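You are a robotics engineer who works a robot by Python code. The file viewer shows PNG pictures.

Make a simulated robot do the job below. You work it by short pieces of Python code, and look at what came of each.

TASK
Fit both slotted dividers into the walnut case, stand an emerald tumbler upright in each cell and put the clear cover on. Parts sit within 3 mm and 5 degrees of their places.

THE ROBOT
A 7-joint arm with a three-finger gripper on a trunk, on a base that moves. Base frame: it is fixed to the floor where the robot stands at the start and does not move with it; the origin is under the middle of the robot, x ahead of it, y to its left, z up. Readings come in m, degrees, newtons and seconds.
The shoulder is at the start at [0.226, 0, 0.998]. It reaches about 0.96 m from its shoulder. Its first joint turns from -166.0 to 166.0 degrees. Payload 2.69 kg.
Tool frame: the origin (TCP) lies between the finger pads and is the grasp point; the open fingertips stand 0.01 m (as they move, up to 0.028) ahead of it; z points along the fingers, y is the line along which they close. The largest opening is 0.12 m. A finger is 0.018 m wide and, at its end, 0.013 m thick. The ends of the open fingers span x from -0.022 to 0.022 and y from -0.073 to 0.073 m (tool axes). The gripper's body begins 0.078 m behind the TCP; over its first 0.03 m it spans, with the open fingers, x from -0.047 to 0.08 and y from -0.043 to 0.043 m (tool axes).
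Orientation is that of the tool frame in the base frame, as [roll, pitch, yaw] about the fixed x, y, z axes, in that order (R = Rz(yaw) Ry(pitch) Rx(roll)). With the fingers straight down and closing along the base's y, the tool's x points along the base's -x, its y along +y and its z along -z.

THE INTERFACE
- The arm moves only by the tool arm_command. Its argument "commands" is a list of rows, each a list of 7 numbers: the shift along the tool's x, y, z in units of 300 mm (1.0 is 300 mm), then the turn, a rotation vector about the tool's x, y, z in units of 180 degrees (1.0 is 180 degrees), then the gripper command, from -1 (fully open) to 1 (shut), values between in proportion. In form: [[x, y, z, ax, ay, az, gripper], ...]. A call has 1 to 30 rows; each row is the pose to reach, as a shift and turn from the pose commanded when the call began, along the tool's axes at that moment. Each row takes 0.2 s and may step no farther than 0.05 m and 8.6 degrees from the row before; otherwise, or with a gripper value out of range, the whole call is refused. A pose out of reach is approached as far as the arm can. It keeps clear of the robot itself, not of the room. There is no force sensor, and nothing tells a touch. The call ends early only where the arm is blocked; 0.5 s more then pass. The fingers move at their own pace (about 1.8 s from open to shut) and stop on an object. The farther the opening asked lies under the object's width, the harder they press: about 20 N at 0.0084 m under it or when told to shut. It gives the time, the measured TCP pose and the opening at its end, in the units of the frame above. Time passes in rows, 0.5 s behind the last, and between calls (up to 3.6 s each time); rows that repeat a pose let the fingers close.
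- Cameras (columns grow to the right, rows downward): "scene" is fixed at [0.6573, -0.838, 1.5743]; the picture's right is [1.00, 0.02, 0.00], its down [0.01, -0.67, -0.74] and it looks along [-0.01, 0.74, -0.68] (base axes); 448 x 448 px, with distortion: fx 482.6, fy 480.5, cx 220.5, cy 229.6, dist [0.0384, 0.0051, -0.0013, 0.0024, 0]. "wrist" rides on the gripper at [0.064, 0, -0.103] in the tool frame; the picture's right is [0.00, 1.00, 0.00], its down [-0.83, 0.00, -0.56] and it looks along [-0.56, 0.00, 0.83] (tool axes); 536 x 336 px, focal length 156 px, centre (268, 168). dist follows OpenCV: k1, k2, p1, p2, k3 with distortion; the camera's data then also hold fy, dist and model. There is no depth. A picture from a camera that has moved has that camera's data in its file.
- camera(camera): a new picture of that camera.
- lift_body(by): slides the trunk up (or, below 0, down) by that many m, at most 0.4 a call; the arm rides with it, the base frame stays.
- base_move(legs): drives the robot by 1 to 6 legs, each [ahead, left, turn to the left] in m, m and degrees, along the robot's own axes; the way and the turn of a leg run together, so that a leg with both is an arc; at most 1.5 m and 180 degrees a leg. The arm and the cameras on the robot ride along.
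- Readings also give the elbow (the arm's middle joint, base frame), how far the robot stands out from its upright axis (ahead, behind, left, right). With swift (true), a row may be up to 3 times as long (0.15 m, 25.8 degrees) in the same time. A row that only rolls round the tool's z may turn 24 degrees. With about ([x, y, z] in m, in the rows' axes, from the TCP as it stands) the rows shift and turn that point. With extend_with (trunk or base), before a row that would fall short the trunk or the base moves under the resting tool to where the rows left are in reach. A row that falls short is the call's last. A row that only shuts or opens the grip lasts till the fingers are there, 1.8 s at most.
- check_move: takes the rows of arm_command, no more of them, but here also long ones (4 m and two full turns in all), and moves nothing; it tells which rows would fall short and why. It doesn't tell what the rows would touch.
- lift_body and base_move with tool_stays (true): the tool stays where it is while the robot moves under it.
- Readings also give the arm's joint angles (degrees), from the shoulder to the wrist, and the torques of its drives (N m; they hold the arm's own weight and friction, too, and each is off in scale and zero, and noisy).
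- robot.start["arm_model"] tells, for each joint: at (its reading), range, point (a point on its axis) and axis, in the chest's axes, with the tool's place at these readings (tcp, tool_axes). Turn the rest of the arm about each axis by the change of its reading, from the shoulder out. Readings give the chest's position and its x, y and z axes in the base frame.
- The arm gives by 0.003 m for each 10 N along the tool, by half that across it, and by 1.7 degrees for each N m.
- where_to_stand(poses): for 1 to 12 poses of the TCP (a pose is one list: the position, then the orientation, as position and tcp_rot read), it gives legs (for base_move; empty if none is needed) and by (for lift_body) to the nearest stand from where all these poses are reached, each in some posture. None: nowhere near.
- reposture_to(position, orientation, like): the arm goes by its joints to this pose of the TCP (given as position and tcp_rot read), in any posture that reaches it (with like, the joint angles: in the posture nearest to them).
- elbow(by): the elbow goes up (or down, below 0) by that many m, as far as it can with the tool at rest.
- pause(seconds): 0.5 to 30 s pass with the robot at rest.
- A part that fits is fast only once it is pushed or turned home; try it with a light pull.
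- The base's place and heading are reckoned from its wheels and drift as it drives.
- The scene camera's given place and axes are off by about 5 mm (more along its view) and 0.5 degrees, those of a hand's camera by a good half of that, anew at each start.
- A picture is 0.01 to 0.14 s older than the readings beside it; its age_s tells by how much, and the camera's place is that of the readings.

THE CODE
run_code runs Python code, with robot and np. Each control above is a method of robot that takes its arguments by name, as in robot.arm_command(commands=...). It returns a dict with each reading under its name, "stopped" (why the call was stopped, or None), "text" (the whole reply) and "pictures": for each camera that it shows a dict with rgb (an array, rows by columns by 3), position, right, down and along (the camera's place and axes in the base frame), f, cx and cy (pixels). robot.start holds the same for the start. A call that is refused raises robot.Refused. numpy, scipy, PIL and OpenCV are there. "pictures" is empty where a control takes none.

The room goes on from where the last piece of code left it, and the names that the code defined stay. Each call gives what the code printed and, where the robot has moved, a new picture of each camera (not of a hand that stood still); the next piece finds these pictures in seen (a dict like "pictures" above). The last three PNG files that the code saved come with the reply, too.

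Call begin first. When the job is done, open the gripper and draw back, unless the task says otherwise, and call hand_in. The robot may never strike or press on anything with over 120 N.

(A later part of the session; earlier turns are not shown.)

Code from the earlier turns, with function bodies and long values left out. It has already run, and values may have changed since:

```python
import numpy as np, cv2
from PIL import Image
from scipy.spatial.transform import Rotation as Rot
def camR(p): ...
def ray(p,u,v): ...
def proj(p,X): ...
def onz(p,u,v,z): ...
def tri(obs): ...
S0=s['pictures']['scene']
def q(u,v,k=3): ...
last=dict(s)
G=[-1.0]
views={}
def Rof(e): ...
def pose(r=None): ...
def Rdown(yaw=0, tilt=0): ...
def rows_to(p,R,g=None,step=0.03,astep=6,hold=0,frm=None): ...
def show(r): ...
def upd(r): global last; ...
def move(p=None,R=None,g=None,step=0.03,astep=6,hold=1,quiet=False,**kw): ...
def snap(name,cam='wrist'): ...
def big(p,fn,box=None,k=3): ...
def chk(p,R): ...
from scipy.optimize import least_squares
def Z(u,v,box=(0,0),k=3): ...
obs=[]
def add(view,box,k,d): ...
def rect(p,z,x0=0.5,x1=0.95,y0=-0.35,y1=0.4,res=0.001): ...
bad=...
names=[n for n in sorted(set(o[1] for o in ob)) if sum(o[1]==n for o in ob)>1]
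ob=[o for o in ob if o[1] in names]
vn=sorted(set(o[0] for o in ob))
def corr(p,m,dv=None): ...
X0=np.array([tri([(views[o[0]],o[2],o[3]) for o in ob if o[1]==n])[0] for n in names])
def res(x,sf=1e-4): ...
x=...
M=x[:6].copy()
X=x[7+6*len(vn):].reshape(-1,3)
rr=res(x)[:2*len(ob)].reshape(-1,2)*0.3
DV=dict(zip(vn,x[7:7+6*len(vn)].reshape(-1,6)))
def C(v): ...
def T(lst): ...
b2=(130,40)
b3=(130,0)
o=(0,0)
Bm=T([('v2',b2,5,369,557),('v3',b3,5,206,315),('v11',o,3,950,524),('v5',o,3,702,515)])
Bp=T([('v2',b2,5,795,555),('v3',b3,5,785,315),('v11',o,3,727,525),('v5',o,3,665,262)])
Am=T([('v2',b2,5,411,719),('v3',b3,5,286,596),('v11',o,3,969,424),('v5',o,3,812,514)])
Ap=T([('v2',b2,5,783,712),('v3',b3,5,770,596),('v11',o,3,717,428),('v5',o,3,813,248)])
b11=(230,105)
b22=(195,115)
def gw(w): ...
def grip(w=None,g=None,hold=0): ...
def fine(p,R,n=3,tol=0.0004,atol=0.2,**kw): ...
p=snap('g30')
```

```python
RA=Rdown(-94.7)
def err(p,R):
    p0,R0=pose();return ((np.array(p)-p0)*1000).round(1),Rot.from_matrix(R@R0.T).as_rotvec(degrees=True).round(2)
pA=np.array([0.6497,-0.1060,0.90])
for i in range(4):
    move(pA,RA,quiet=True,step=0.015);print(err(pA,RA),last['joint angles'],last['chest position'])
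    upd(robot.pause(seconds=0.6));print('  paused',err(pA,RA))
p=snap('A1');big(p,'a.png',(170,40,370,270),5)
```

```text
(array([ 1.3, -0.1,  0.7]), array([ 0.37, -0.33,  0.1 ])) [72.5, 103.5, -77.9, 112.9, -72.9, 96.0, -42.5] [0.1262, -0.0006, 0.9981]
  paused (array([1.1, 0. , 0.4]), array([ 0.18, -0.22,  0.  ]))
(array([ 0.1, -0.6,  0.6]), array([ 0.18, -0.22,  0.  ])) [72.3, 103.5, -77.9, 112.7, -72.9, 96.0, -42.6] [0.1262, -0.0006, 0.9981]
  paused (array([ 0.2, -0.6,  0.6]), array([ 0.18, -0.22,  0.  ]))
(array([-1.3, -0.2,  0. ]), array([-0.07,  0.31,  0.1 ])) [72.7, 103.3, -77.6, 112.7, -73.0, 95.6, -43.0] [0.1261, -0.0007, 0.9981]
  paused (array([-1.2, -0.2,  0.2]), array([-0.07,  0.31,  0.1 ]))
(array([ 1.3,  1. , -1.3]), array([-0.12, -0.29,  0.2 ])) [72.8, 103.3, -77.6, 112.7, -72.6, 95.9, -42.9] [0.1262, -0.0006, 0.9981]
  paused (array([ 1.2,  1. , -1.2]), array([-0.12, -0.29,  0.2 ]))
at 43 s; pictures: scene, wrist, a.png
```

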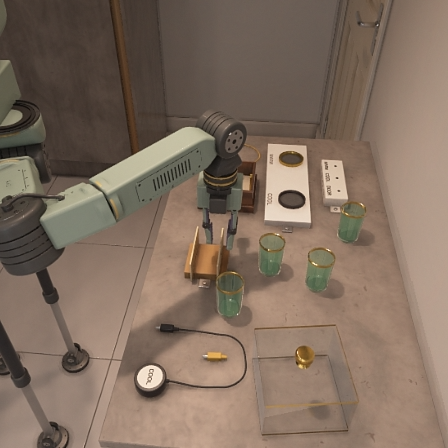

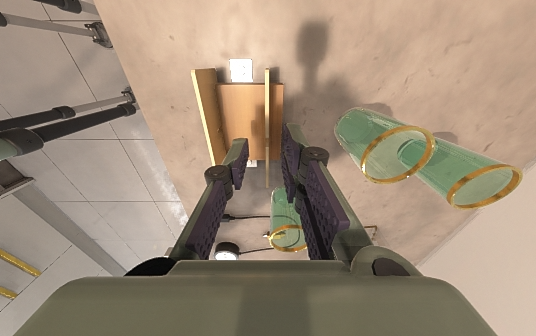

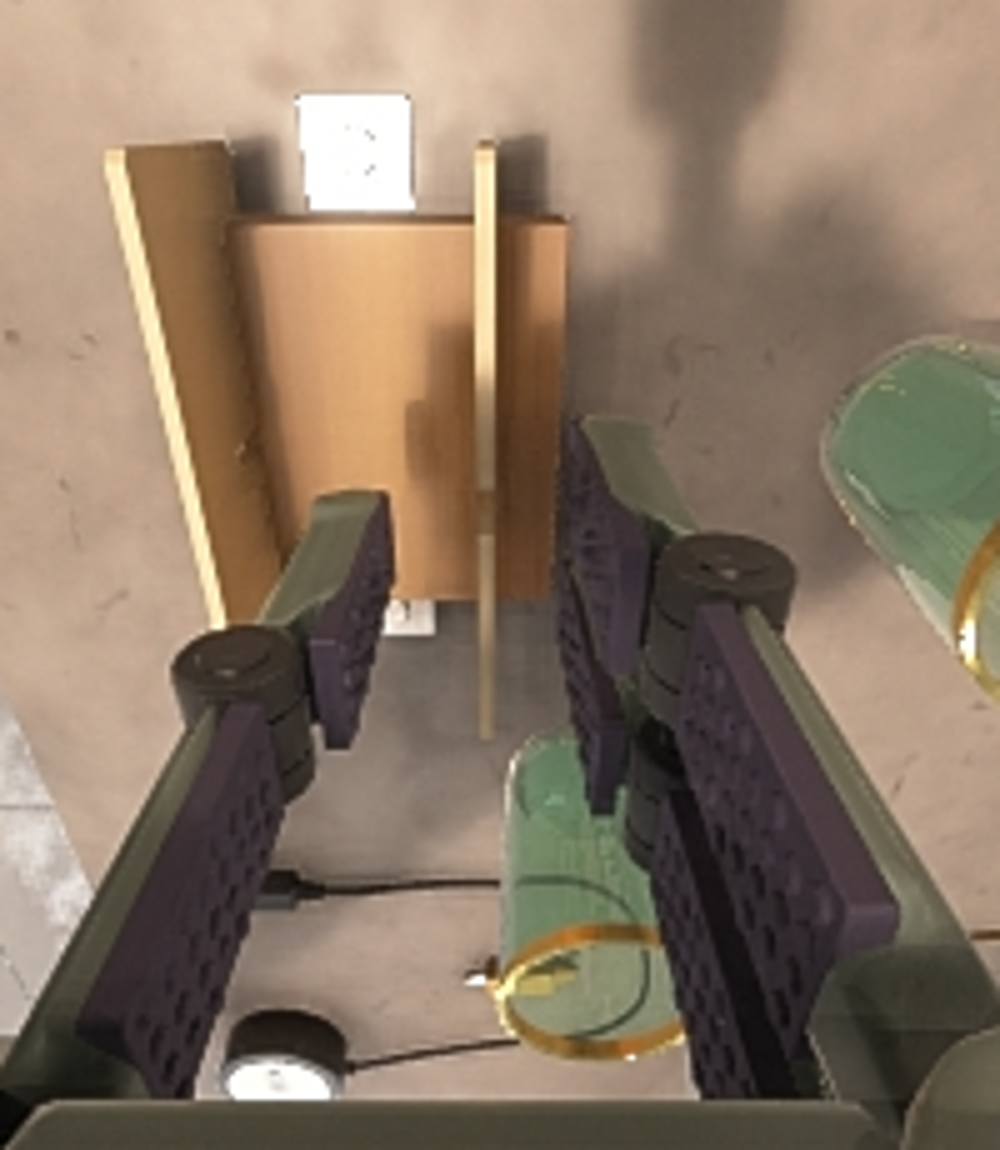

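```python
def nudge(dp,drv=(0,0,0),hold=1,n=1):
    p0,R0=pose();d=R0.T@np.array(dp,float);rv=R0.T@np.array(drv,float)
    rows=[[float(a) for a in list(d*i/n/0.3)+list(rv*i/n/180)+[G[0]]] for i in range(1,n+1)]
    return upd(robot.arm_command(commands=rows+[rows[-1]]*hold))
def fine(p,R,n=8,tol=0.5,atol=0.25,ztol=1.0,gain=0.5,**kw):
    e,a=err(p,R)
    if np.linalg.norm(e)>3 or np.linalg.norm(a)>1.5: move(p,R,quiet=True,**kw)
    for i in range(n):
        e,a=err(p,R)
        if last['stopped'] or (np.abs(e[:2]).max()<=tol and abs(e[2])<=ztol and np.abs(a).max()<=atol): break
        nudge(e/1000*gain,a*gain)
    e,a=err(p,R)
    print('at',last['position'],last['tcp_rot'],'err',e,a,'it',i,'w',last['grip_width'],last['stopped'])
for v,b,pts in (('g30',(170,60),[(476,55),(478,548),(477,352)]),('A1',(170,40),[(485,149),(487,738),(486,512)])):
    print([onz(C(v),*Z(u-.5,w-.5,b,5),0.8607) for u,w in pts])
fine([0.6497,-0.1060,0.864],RA,step=0.01)
p=snap('A2');big(p,'a.png',(170,40,370,270),5)
```

```text
[array([ 0.6554, -0.0461,  0.8607]), array([ 0.6459, -0.1611,  0.8607]), array([ 0.6504, -0.1054,  0.8607])]
[array([ 0.6544, -0.0471,  0.8607]), array([ 0.6449, -0.1642,  0.8607]), array([ 0.6495, -0.1067,  0.8607])]
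at [0.6497, -0.107, 0.8648] [-179.7, 0.4, 85.7] err [ 0.   1.  -0.8] [ 0.38 -0.33 -0.4 ] it 7 w 0.0298 None
at 49 s; pictures: scene, wrist, a.png
```

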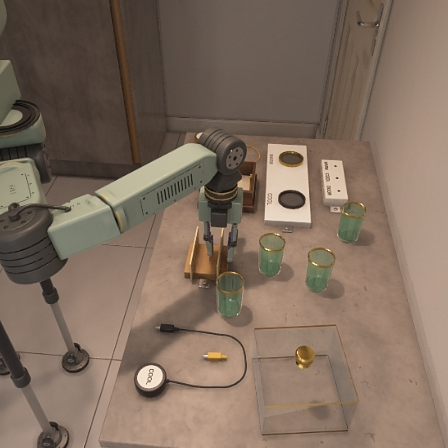

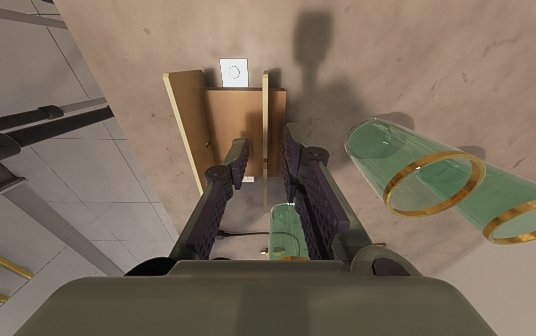

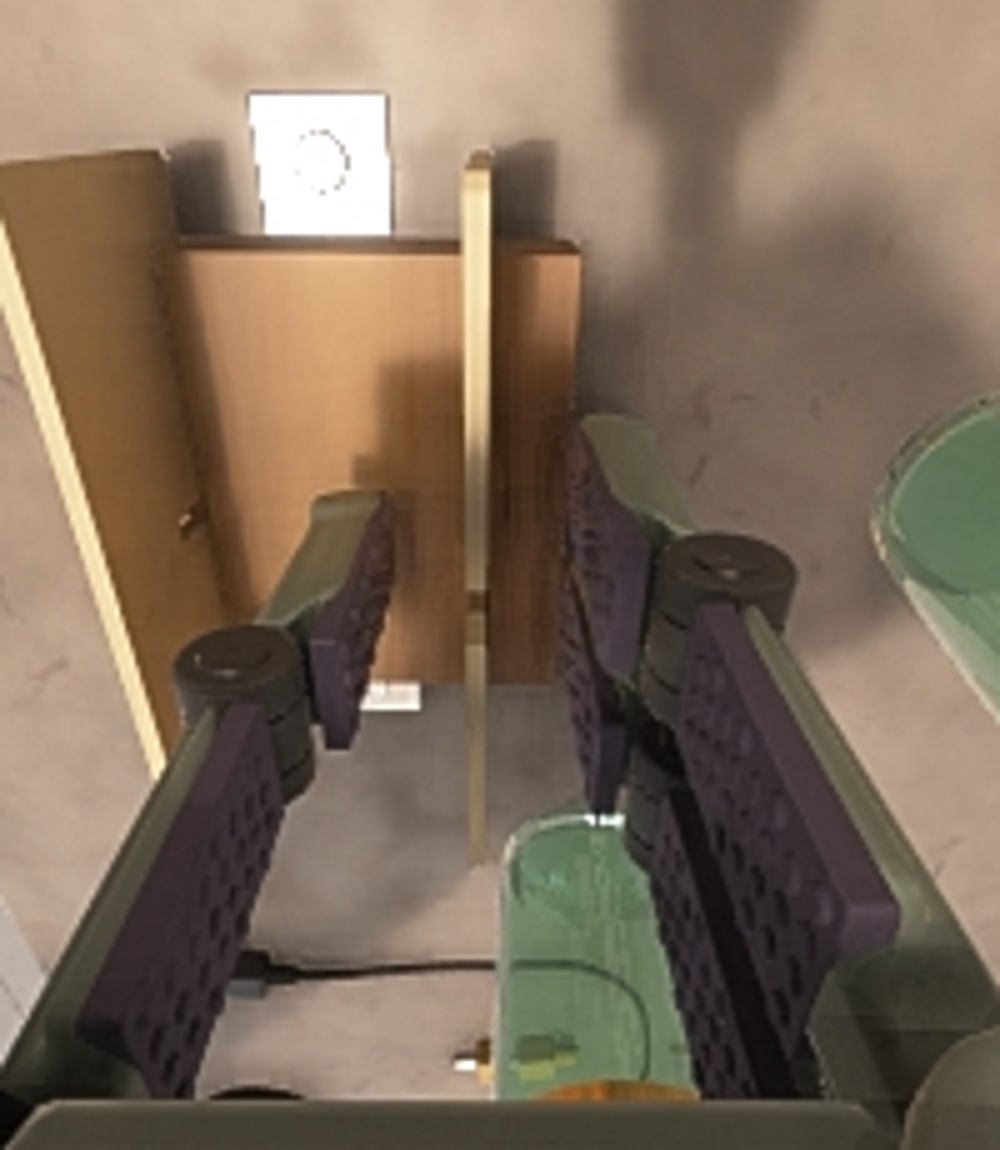

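```python
grip(0.012);grip(g=1,hold=2);show(last)
p=snap('A3');pg,Rg=pose()
print([onz(C('A2'),*Z(u-.5,w-.5,(170,40),5),0.8607) for u,w in [(477,168),(477,866),(476,618)]])
move(pg+[0,0,0.03],Rg,step=0.006)
move(pg+[0,0,0.09],Rg,step=0.015)
p=snap('A4');big(views['A3'],'a.png',(170,40,370,270),5);big(p,'b.png',(170,40,370,270),5)
sc=snap('sA','scene');big(sc,'c.png',(160,130,290,300),7)
```

```text
grip 0.0118 [0.6496, -0.107, 0.8649] None
grip 0.0034 [0.6496, -0.107, 0.8648] None
t 50.6 pos [0.6496, -0.107, 0.8648] rot [-179.7, 0.4, 85.7] w 0.0034 stop None 
   q [72.4, 101.1, -81.5, 114.5, -76.4, 93.4, -42.5] tq [0.33, 15.41, 9.85, -0.95, 0.06, -0.06, -0.13] elb [0.3659, -0.3234, 1.0724]
[array([ 0.6556, -0.0473,  0.8607]), array([ 0.6457, -0.1642,  0.8607]), array([ 0.6504, -0.1067,  0.8607])]
t 52.2 pos [0.6498, -0.1054, 0.8931] rot [-179.7, 0.4, 85.8] w 0.0034 stop None 
   q [72.3, 103.1, -78.6, 113.0, -73.4, 95.5, -43.0] tq [1.3, 15.28, 10.46, -1.85, 0.17, 0.1, -0.16] elb [0.3652, -0.3236, 1.086]
t 53.7 pos [0.6498, -0.1075, 0.9546] rot [-179.8, 0.4, 85.7] w 0.0034 stop None 
   q [72.0, 107.3, -72.8, 108.6, -67.8, 100.3, -44.5] tq [-0.32, 15.0, 9.79, -1.96, -0.03, -0.04, -0.11] elb [0.3629, -0.3143, 1.1159]
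at 54 s; pictures: scene, wrist, a.png, b.png, c.png
```

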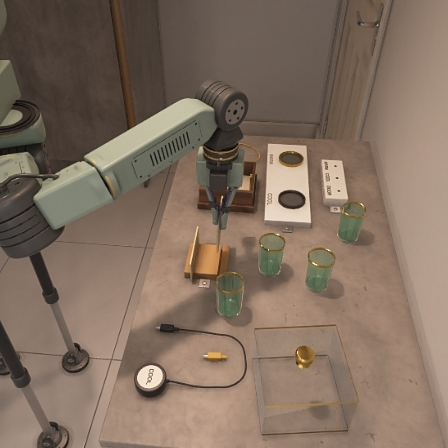

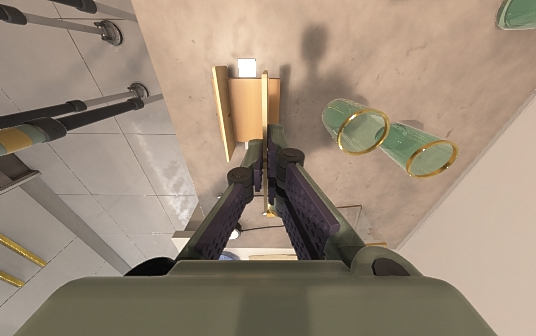

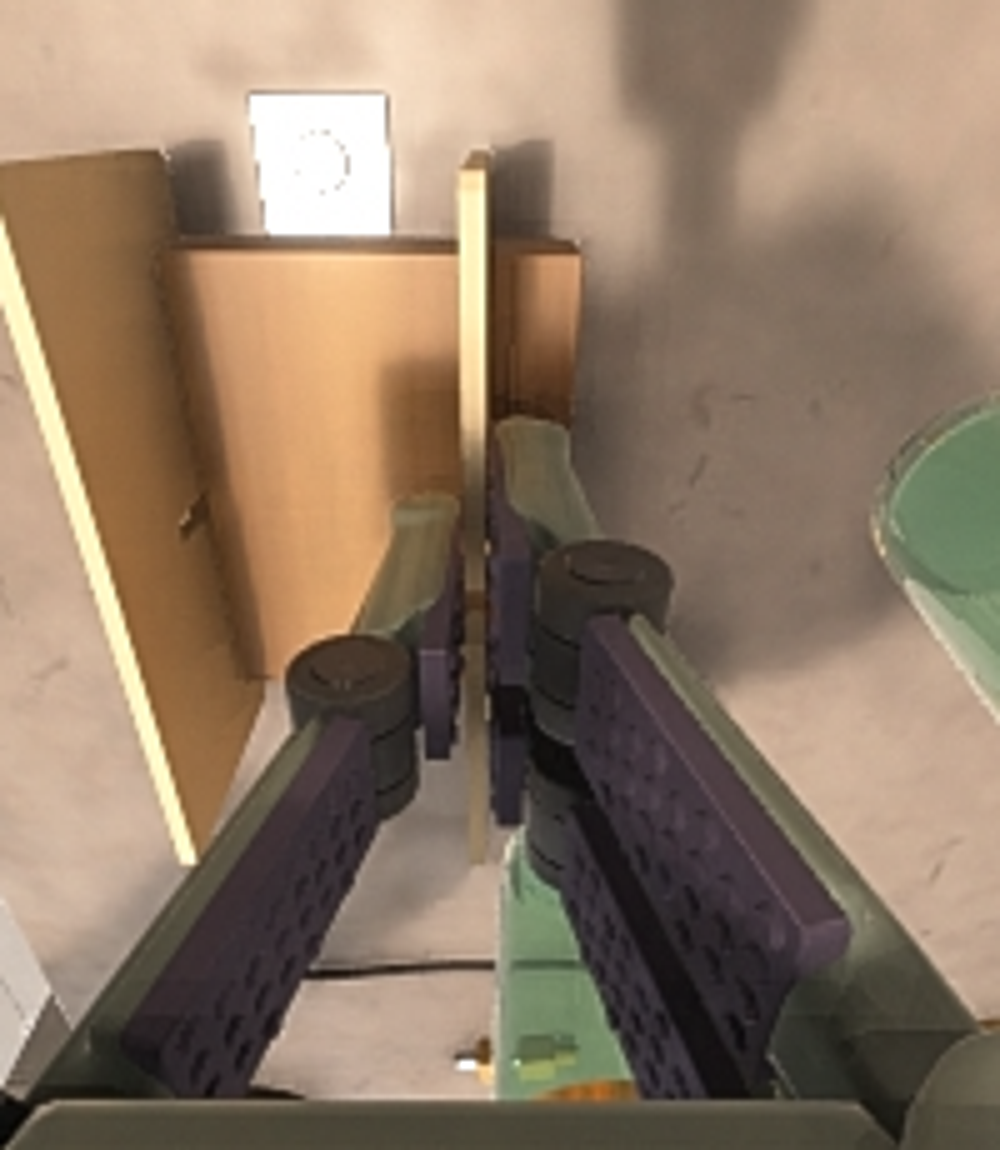

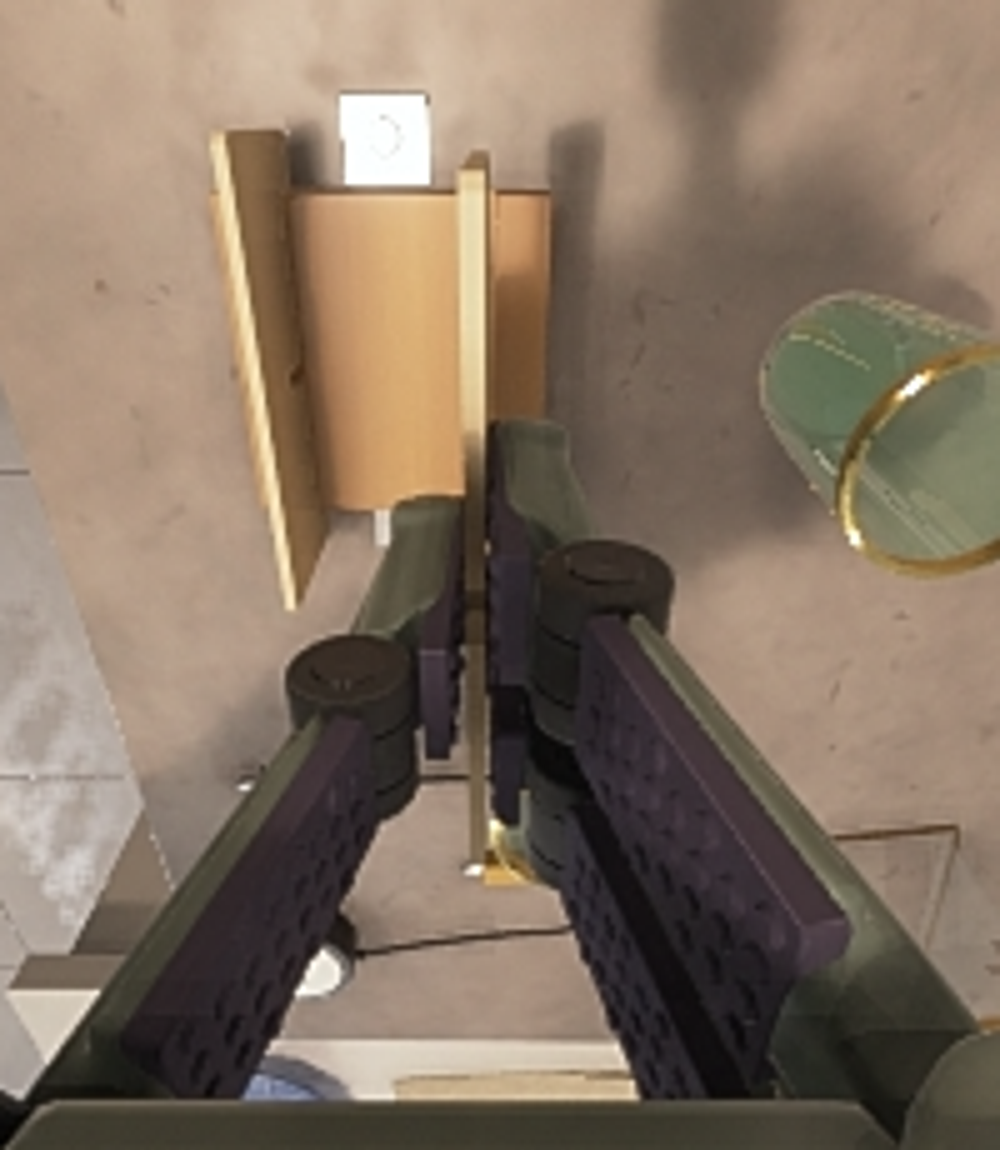

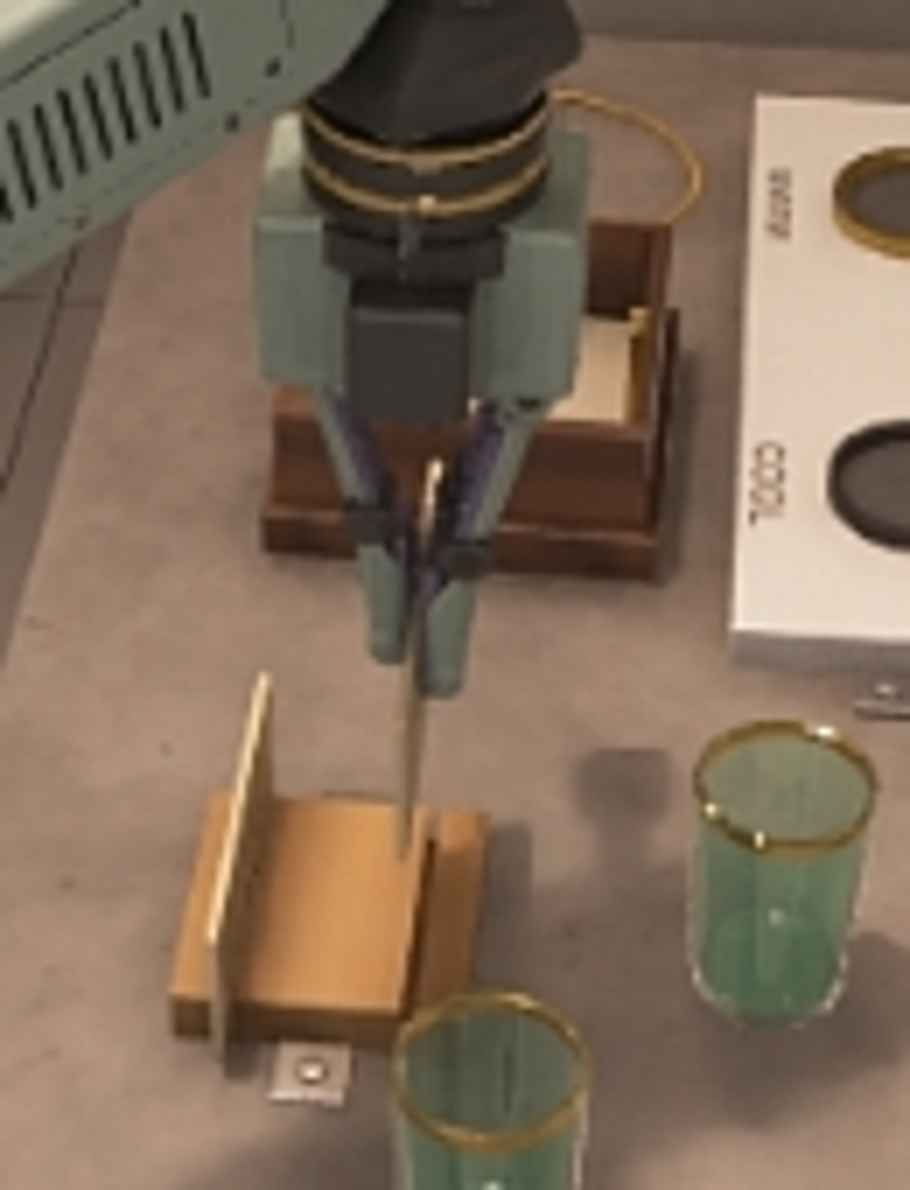

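```python
CC=np.array([0.6660,0.1490]);CY=-5.62
def Rz(a):return Rot.from_euler('z',a,degrees=True).as_matrix()
def cw(x,y,z): return np.array([*(CC+Rz(CY)[:2,:2]@[x,y]),z])
def cl(P): P=np.array(P);return np.array([*(Rz(CY)[:2,:2].T@(P[:2]-CC)),P[2]])
offA=Rg.T@(np.array([0.6500,-0.1058,0.8052])-pg);print(offA);offA[1]=0
RA=Rdown(CY-90,-0.35);print(Rot.from_matrix(RA).as_euler('xyz',degrees=True))
def tgt(z,off,R,dx=0,dy=0): return cw(dx,dy,z)-R@off
move(tgt(0.90,offA,RA),RA,step=0.025)
fine(tgt(0.877,offA,RA),RA,step=0.008)
p=snap('A5')
def over(p,fn,box,k,lines=(),pts=(),col=(0,255,255)):
    im=p['rgb'][box[1]:box[3],box[0]:box[2]]
    im=np.array(Image.fromarray(np.ascontiguousarray(im)).resize((im.shape[1]*k,im.shape[0]*k),Image.BICUBIC))
    f=lambda P:(((proj(p,P)+.5-box[:2])*k-.5)*16).round().astype(np.int32)
    for L in lines: cv2.polylines(im,[f(L)],False,col,1,cv2.LINE_AA,4)
    for P in pts: cv2.circle(im,tuple(int(a) for a in f(P)[0]),40,(255,0,0),-1,cv2.LINE_AA,4)
    Image.fromarray(im).save(fn)
def sq(h,z): return [cw(a*h,b*h,z) for a,b in ((1,1),(1,-1),(-1,-1),(-1,1),(1,1))]
over(C('A5'),'a.png',(180,40,350,210),7,[sq(0.0652,0.8627),sq(0.0597,0.823)])
sc=snap('sA','scene');big(sc,'c.png',(180,120,280,220),10)
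```

```text
[0.0016 0.0006 0.0596]
[180.     0.35  84.38]
t 56.4 pos [0.665, 0.1493, 0.961] rot [-180.0, 0.1, 84.3] w 0.0034 stop None 
   q [37.4, 112.6, -77.7, 102.6, -65.1, 96.3, -15.1] tq [1.07, 15.0, 10.09, -2.5, -0.02, -0.07, -0.08] elb [0.51, -0.1749, 1.1419]
at [0.6654, 0.1474, 0.9364] [-180.0, 0.5, 84.2] err [0.5 0.3 0.2] [ 0.15 -0.01  0.18] it 2 w 0.0034 None
at 59 s; pictures: scene, wrist, a.png, c.png
```

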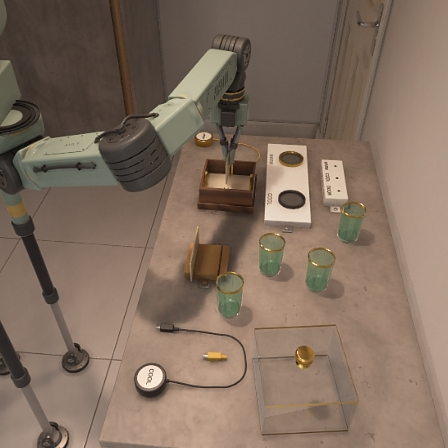

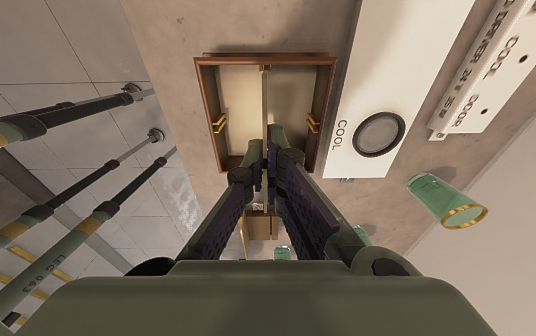

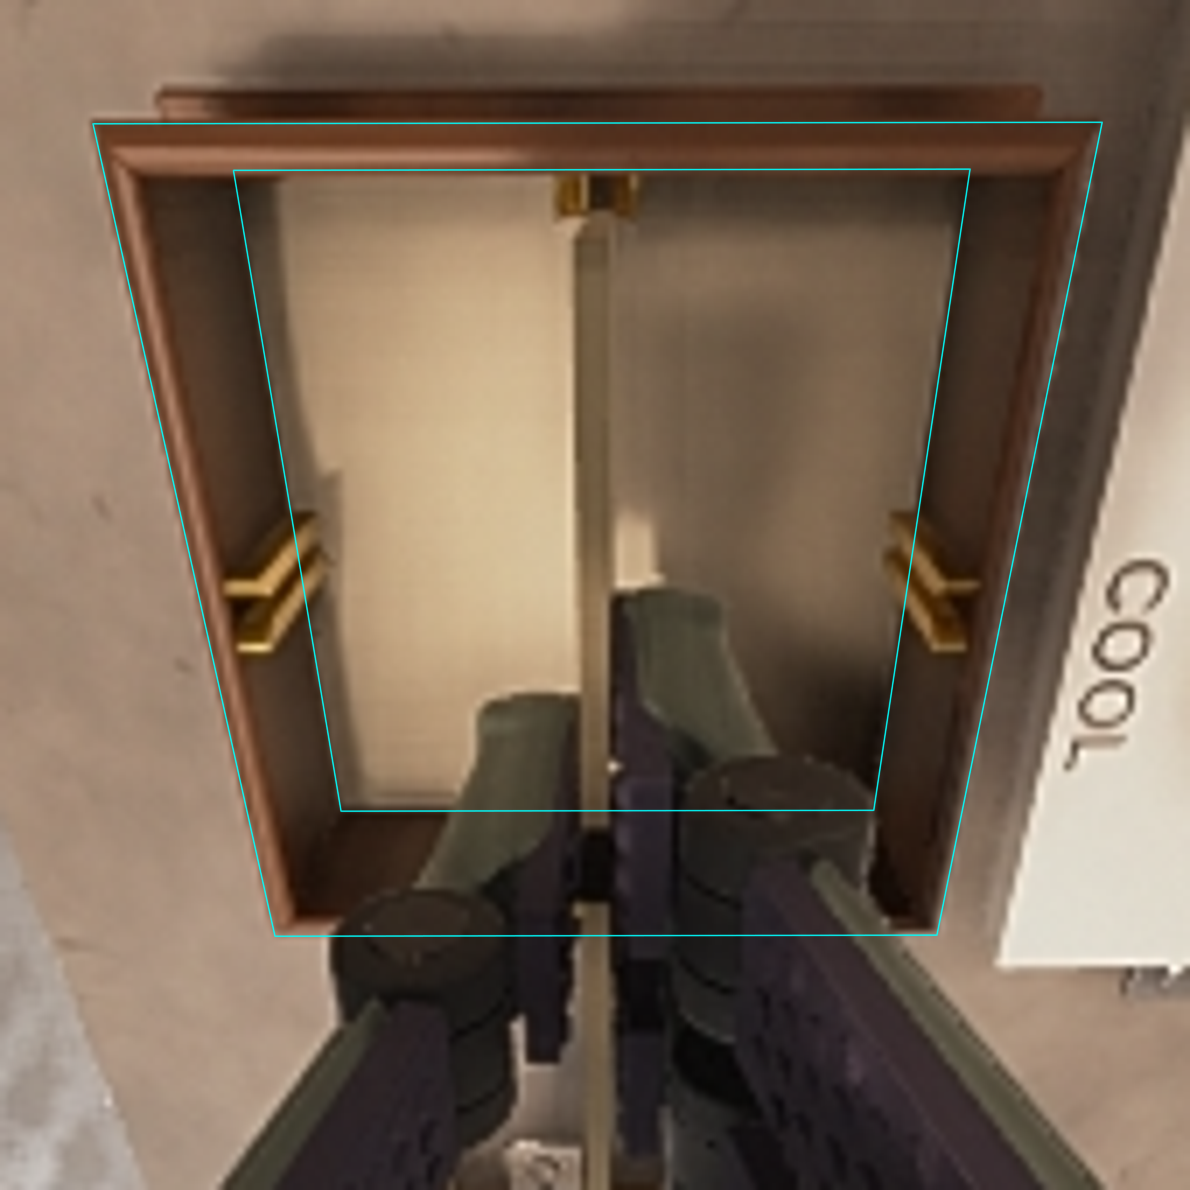

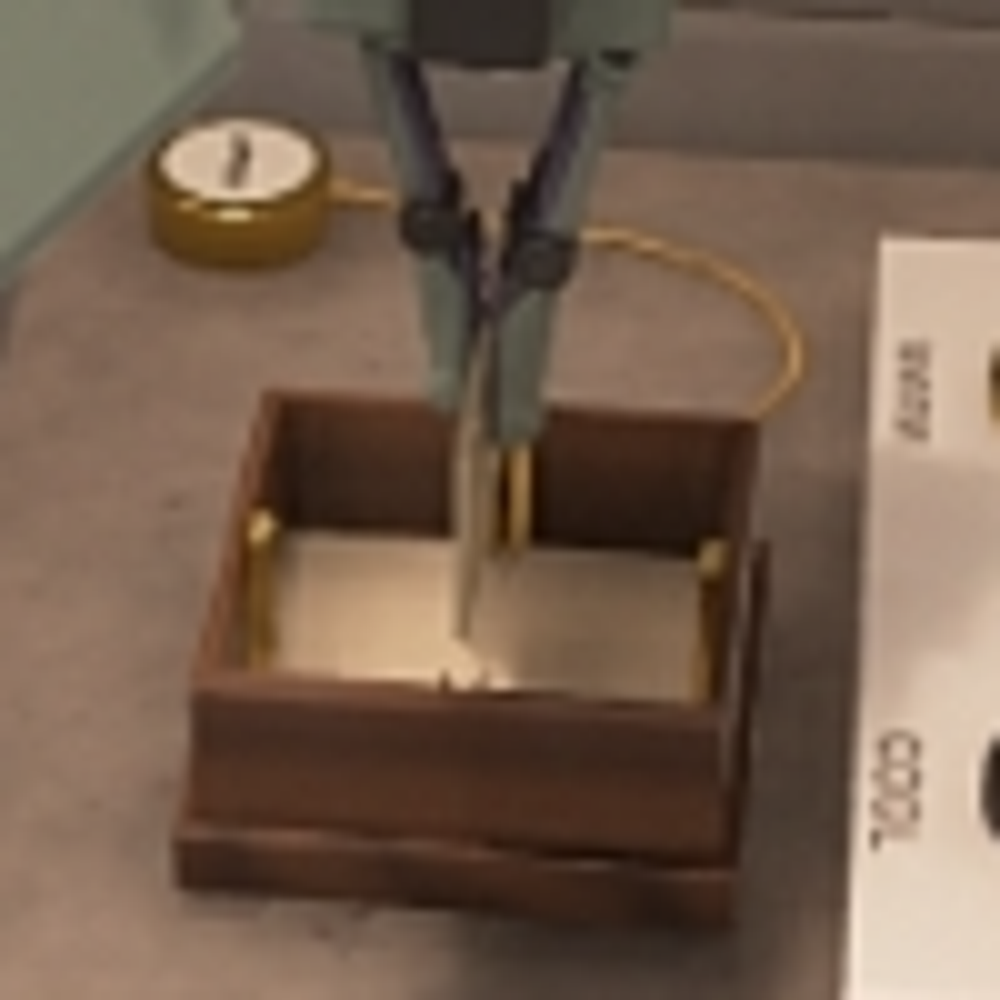

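```python
c=C('A5');print('cam',cl(c['position']),'tcp',cl(pose()[0]))
zt=pose()[0][2]-0.0041;zb=zt-0.0555
for nm,u,w,z in [('top near',472,168,zt),('bot near',478,151,zb),('top far',477,866,zt),('slot',476,618,zt)]:
    print(nm,cl(onz(c,*Z(u-.5,w-.5,(170,40),5),z)))
b=(180,40)
for nm,u,w,z in [('rim in near',400,176,0.865),('rim out near',400,121,0.8627),('floor far',400,813,0.823),('guide L',230,588,0.865),('guide L2',243,648,0.865),('guide n1',568,215,0.865),('guide n2',628,215,0.865),('gap',598,195,0.85)]:
    print(nm,cl(onz(c,*Z(u-.5,w-.5,b,7),z)))
big(c,'a.png',(245,48,285,88),25)
```

```text
cam [0.0026 0.0623 1.0356] tcp [-0.0004 -0.0017  0.9364]
top near [0.0004 0.0566 0.9323]
bot near [0.0003 0.0561 0.8768]
top far [-0.0005 -0.0631  0.9323]
slot [ 0.     -0.004   0.9323]
rim in near [-0.0258  0.0596  0.865 ]
rim out near [-0.0255  0.0654  0.8627]
floor far [-0.0466 -0.0602  0.823 ]
guide L [-0.0591  0.0051  0.865 ]
guide L2 [-0.059  -0.0048  0.865 ]
guide n1 [-0.004   0.0552  0.865 ]
guide n2 [0.0039 0.0552 0.865 ]
gap [-0.0003  0.057   0.85  ]
at 59 s; pictures: a.png
```

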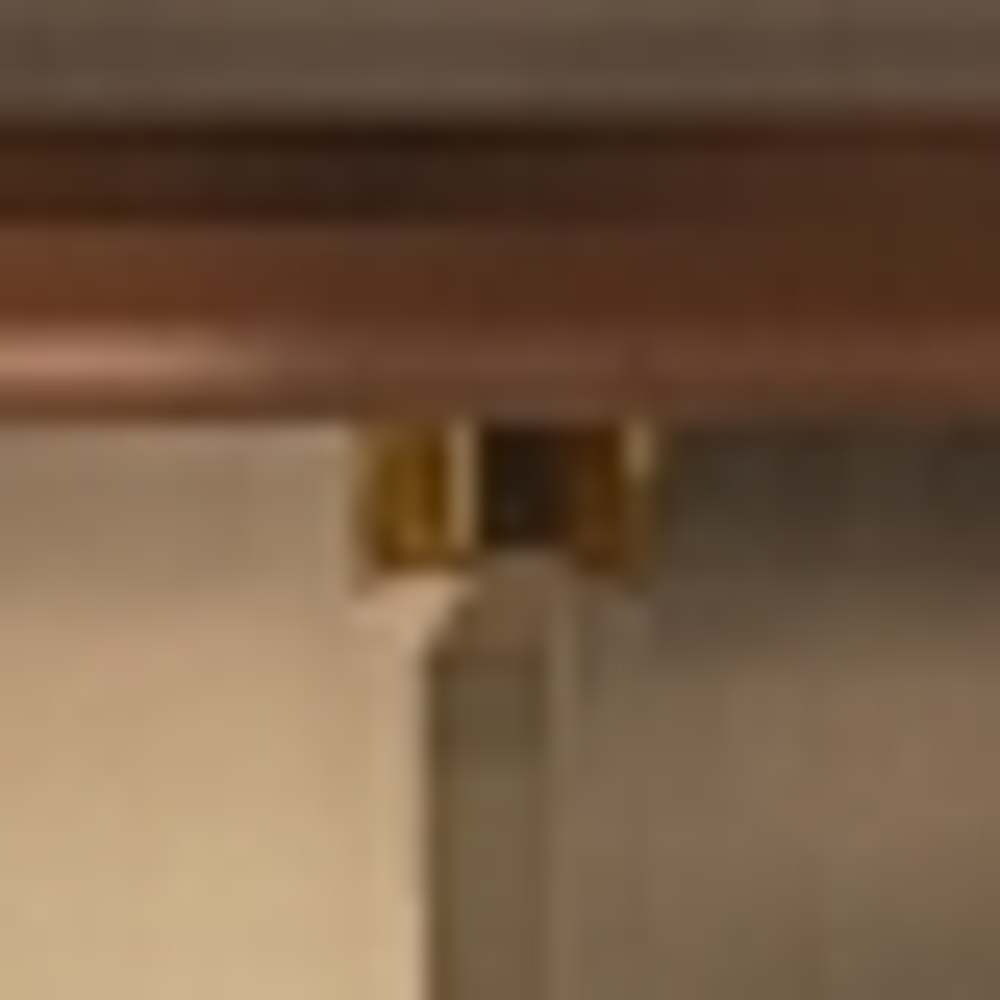

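```python
for k,v in views.items():
    if v['f']<200:
        p0,R0=v['tcp'];print(k,((R0.T@(v['position']-p0))*1000).round(1),(R0.T@v['along']).round(4),(R0.T@v['right']).round(4))
print(robot.camera(camera='wrist').keys())
```

```text
c1 [  62.6    0.1 -103.4] [-0.5548  0.0023  0.832 ] [0.0053 1.     0.0007]
c2 [  64.6    0.5 -102.7] [-0.5562  0.0002  0.8311] [0.0024 1.     0.0014]
v1 [  63.9   -2.2 -103.2] [-0.5566  0.0015  0.8308] [0.0059 0.9999 0.0023]
v2 [  64.8    0.3 -103.1] [-0.5575  0.0014  0.8303] [0.0031 1.     0.0003]
v3 [  62.8    0.2 -102.4] [-0.5574  0.0035  0.8303] [ 0.0052  1.     -0.0007]
v4 [  64.2   -0.1 -101.8] [-0.5545  0.0006  0.8322] [0.0022 0.9999 0.0007]
v5 [  64.7   -1.1 -102.6] [-0.5564  0.0029  0.8308] [ 0.0037  1.     -0.0009]
v6 [  65.5    1.  -103.7] [-0.5571  0.0024  0.8305] [ 0.0036  1.     -0.0004]
v7 [  64.4    0.7 -103.6] [-0.5575  0.0031  0.8302] [ 0.0025  0.9999 -0.0022]
v8 [  64.    -2.6 -103.1] [-0.5561  0.0044  0.8311] [ 0.0063  1.     -0.001 ]
v9 [  63.9   -1.3 -103.4] [-0.5565  0.0035  0.8308] [ 0.0042  1.     -0.0015]
v10 [  63.2   -2.2 -103.9] [-0.5568  0.0012  0.8307] [0.0044 0.9999 0.0015]
v11 [  64.2   -0.6 -104. ] [-0.5552  0.0017  0.8317] [0.0048 1.     0.0013]
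t1 [  63.7   -0.  -103.5] [-0.5547  0.0023  0.832 ] [0.0049 1.     0.0005]
t2 [  63.3   -0.4 -102.8] [-0.556   0.0005  0.8312] [0.0039 1.     0.0022]
g0 [  66.2   -0.2 -102.6] [-0.5566  0.0033  0.8307] [ 0.0044  0.9999 -0.001 ]
g30 [  66.3   -0.2 -102.6] [-0.5566  0.0033  0.8307] [ 0.0044  0.9999 -0.001 ]
A1 [  65.3   -1.  -103.1] [-0.555   0.0052  0.8318] [ 0.0078  1.     -0.001 ]
A2 [  65.9    0.1 -101.7] [-0.5542  0.0036  0.8324] [ 0.0037  0.9999 -0.002 ]
A3 [  65.9    0.2 -101.7] [-0.5542  0.0037  0.8324] [ 0.0037  0.9999 -0.002 ]
A4 [  65.5   -1.3 -103.6] [-0.5551  0.0021  0.8317] [0.0052 0.9999 0.001 ]
A5 [  64.7    0.2 -103.1] [-0.5575  0.0014  0.8303] [0.0032 1.     0.0004]
dict_keys(['stopped', 'text', 'taken', 'pictures'])
at 59 s; pictures: none, as the robot has not moved
```

```python
ws=[v for v in views.values() if v['f']<200]
mp=np.mean([v['tcp'][1].T@(v['position']-v['tcp'][0]) for v in ws],0)
mR=Rot.from_matrix([v['tcp'][1].T@camR(v).T for v in ws]).mean().as_matrix();print(mp,mR)
def cpose(v):
    R=Rot.from_matrix(camR(v).T).as_matrix()@mR.T;return v['position']-R@mp,R
cur=[None]
def refresh():
    v=robot.camera(camera='wrist')['pictures']['wrist'];cur[0]=cpose(v);return v
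def pose(r=None): return cur[0]
def upd(r):
    global last
    last=dict(last);last.update(r);refresh();return r
def snap(name,cam='wrist'):
    p=dict(refresh() if cam=='wrist' else robot.camera(camera=cam)['pictures'][cam]);p['tcp']=pose();views[name]=p;return p
refresh()
def totool(v,P): p0,R0=cpose(views[v]);return (np.array(P)-p0)@R0
def toworld(P): p0,R0=pose();return np.array(P)@R0.T+p0
# divider corners in the rack (A3 view after closing)
n=onz(C('A3'),*Z(472-.5,168-.5,(170,40),5),0.8607);f=onz(C('A3'),*Z(477-.5,866-.5,(170,40),5),0.8607)
DA=totool('A3',[n,f,n-[0,0,0.0555],f-[0,0,0.0555]]);print(DA)
for P in toworld(DA):print(cl(P))
print(pose()[0],Rot.from_matrix(pose()[1]).as_euler('xyz',degrees=True))
```

```text
[ 0.0645 -0.0005 -0.103 ] [[ 0.0043 -0.8312 -0.556 ]
 [ 1.      0.0035  0.0025]
 [-0.0001 -0.556   0.8312]]
[[ 0.0584  0.0001  0.0024]
 [-0.0589 -0.0003  0.0029]
 [ 0.0587  0.0003  0.0579]
 [-0.0587 -0.0001  0.0584]]
[0.0004 0.0567 0.9336]
[-0.0005 -0.0607  0.9343]
[0.0006 0.0564 0.8781]
[-0.0003 -0.061   0.8788]
[0.6659 0.1473 0.9366] [-179.9726    0.5992   84.1353]
at 59 s; pictures: none, as the robot has not moved
```

```python
def divframe(D):
    # D: near top, far top, near bottom, far bottom in tool frame -> bottom centre & axes
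    ex=(D[0]+D[2]-D[1]-D[3]);ex/=np.linalg.norm(ex)
    ez=np.cross(ex,[0,1,0]);ez/=np.linalg.norm(ez);ey=np.cross(ez,ex)
    return (D[2]+D[3])/2,np.array([ex,ey,ez]).T
offA,RdA=divframe(DA);offA[1]=0
RA=Rdown(CY-90)@RdA.T;print(offA,Rot.from_matrix(RA).as_euler('xyz',degrees=True))
def fine(p,R,n=5,tol=0.35,atol=0.2,ztol=0.8,gain=0.8,verbose=False,**kw):
    e,a=err(p,R)
    if np.linalg.norm(e)>3 or np.linalg.norm(a)>1.5: move(p,R,quiet=True,**kw)
    for i in range(n):
        e,a=err(p,R)
        if verbose:print('  ',e,a)
        if last['stopped'] or (np.abs(e[:2]).max()<=tol and abs(e[2])<=ztol and np.abs(a).max()<=atol): break
        nudge(e/1000*gain,a*gain)
    e,a=err(p,R)
    print('at',pose()[0],'err',e,a,'it',i,'w',last['grip_width'],last['stopped'])
fine(tgt(0.871,offA,RA),RA,step=0.004,verbose=True)
p=snap('A6');print([cl(P) for P in toworld(DA)])
over(C('A6'),'a.png',(180,40,350,210),7,[sq(0.0652,0.8627),sq(0.0597,0.823)])
big(p,'b.png',(245,48,285,88),25)
```

```text
[0.     0.     0.0581] [180.       0.2765  84.5768]
   [-0.3 -0.3  0.2] [-0.23 -0.2  -0.13]
   [-0.4 -0.2  0. ] [-0.23 -0.18 -0.12]
   [ 0.9 -1.3 -0.3] [ 0.22  0.44 -0.07]
   [-0.7  2.  -0.3] [-0.22 -0.08 -0.15]
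   [-0.4 -0.1 -0.3] [ 0.39 -0.1  -0.06]
at [0.6657 0.1488 0.9282] err [0.4 0.5 0.9] [-0.22 -0.1  -0.03] it 4 w 0.0034 None
[array([-0.0004,  0.0582,  0.9258]), array([-0.0004, -0.0592,  0.9254]), array([-0.0004,  0.0584,  0.8703]), array([-0.0003, -0.059 ,  0.8699])]
at 62 s; pictures: scene, wrist, a.png, b.png
```

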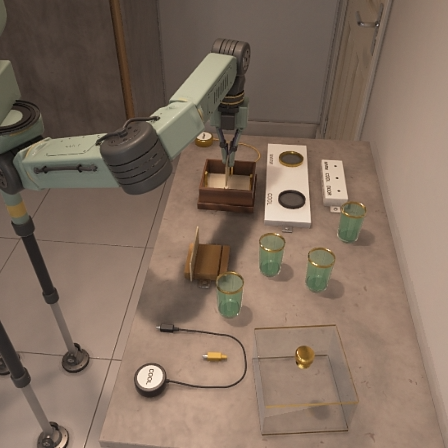

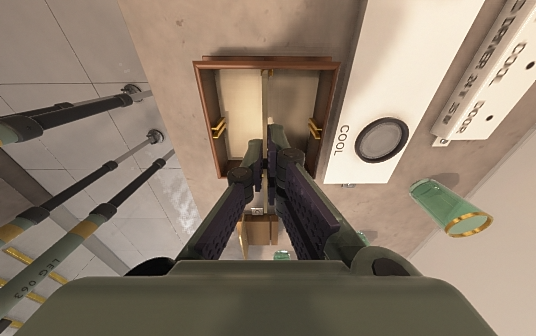

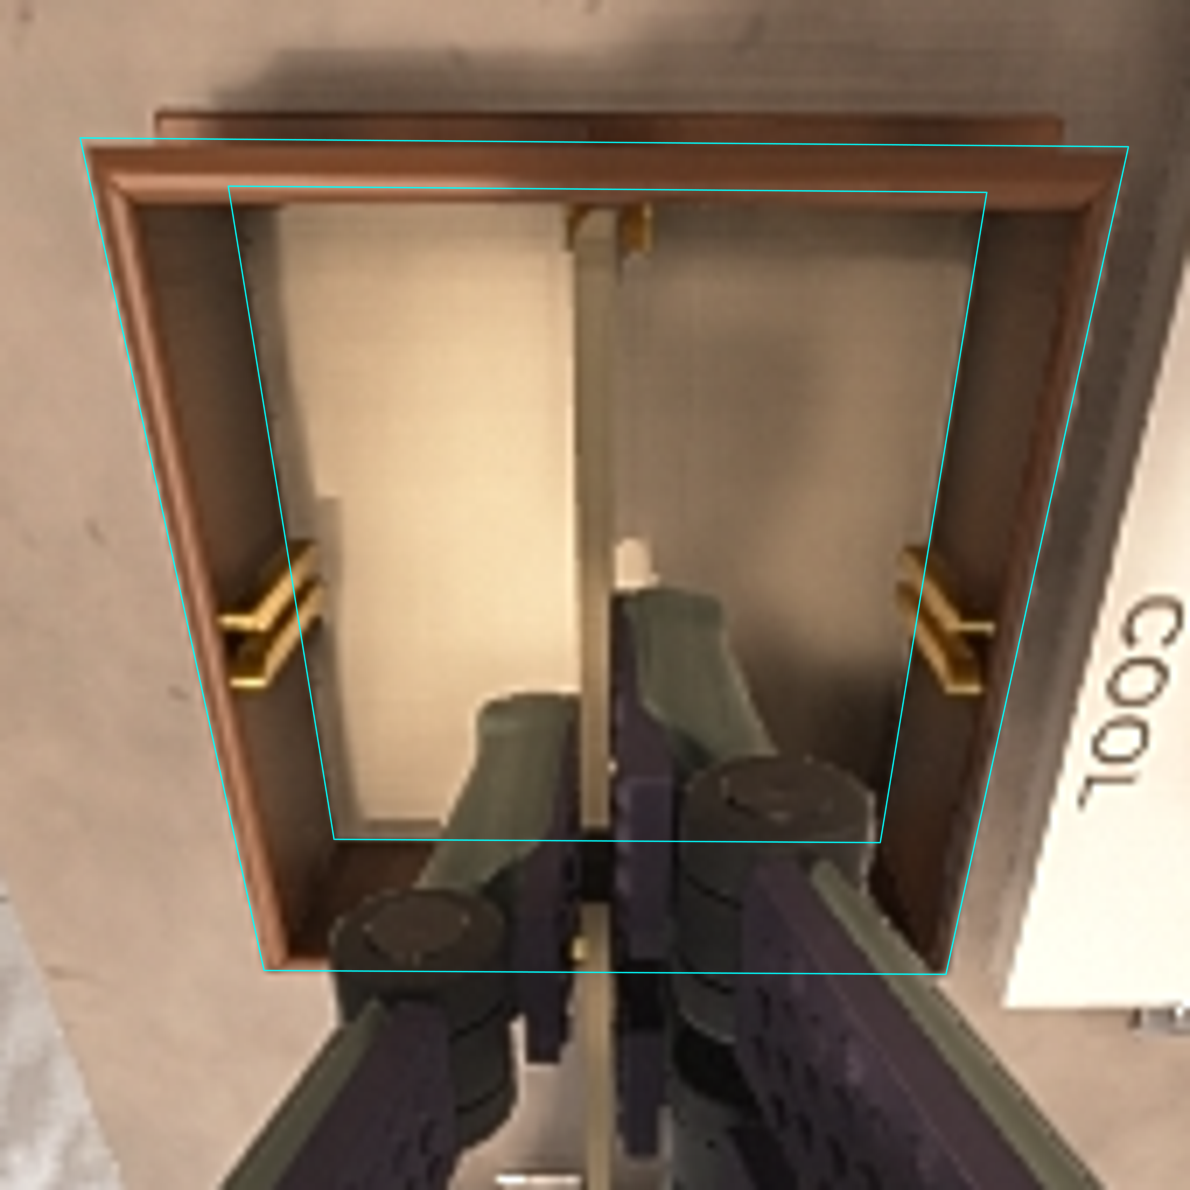

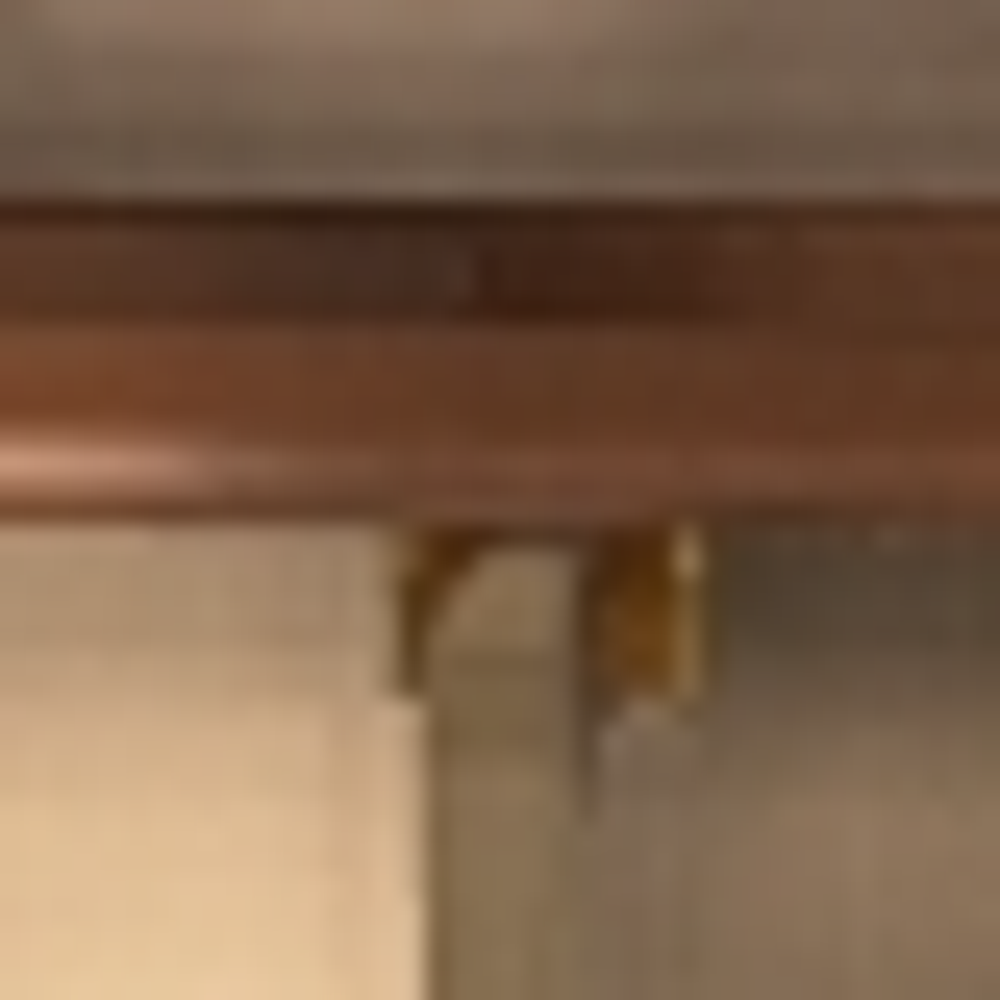

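```python
def peek(nm,fa='a.png',fb='b.png'):
    p=snap(nm);over(C(nm),fa,(165,30,365,230),6,[sq(0.0652,0.8627),sq(0.0597,0.823)])
    if fb:big(p,fb,(245,48,285,88),20)
    print(nm,'tcp',cl(pose()[0]),'read',last['position'],last['tcp_rot'],'tq',last['joint torques'],'w',last['grip_width'],last['stopped'])
print(last['joint torques'])
nudge([0.0003,0,-0.013],n=6);peek('A7')
```

```text
[-0.2, 15.26, 9.83, -2.44, 0.13, 0.08, -0.1]
A7 tcp [ 0.0001 -0.0018  0.9167] read [0.6644, 0.1488, 0.9161] [-179.9, 0.0, 84.6] tq [0.53, 15.25, 10.39, -2.16, 0.01, -0.07, -0.13] w 0.0034 None
at 64 s; pictures: scene, wrist, a.png, b.png
```

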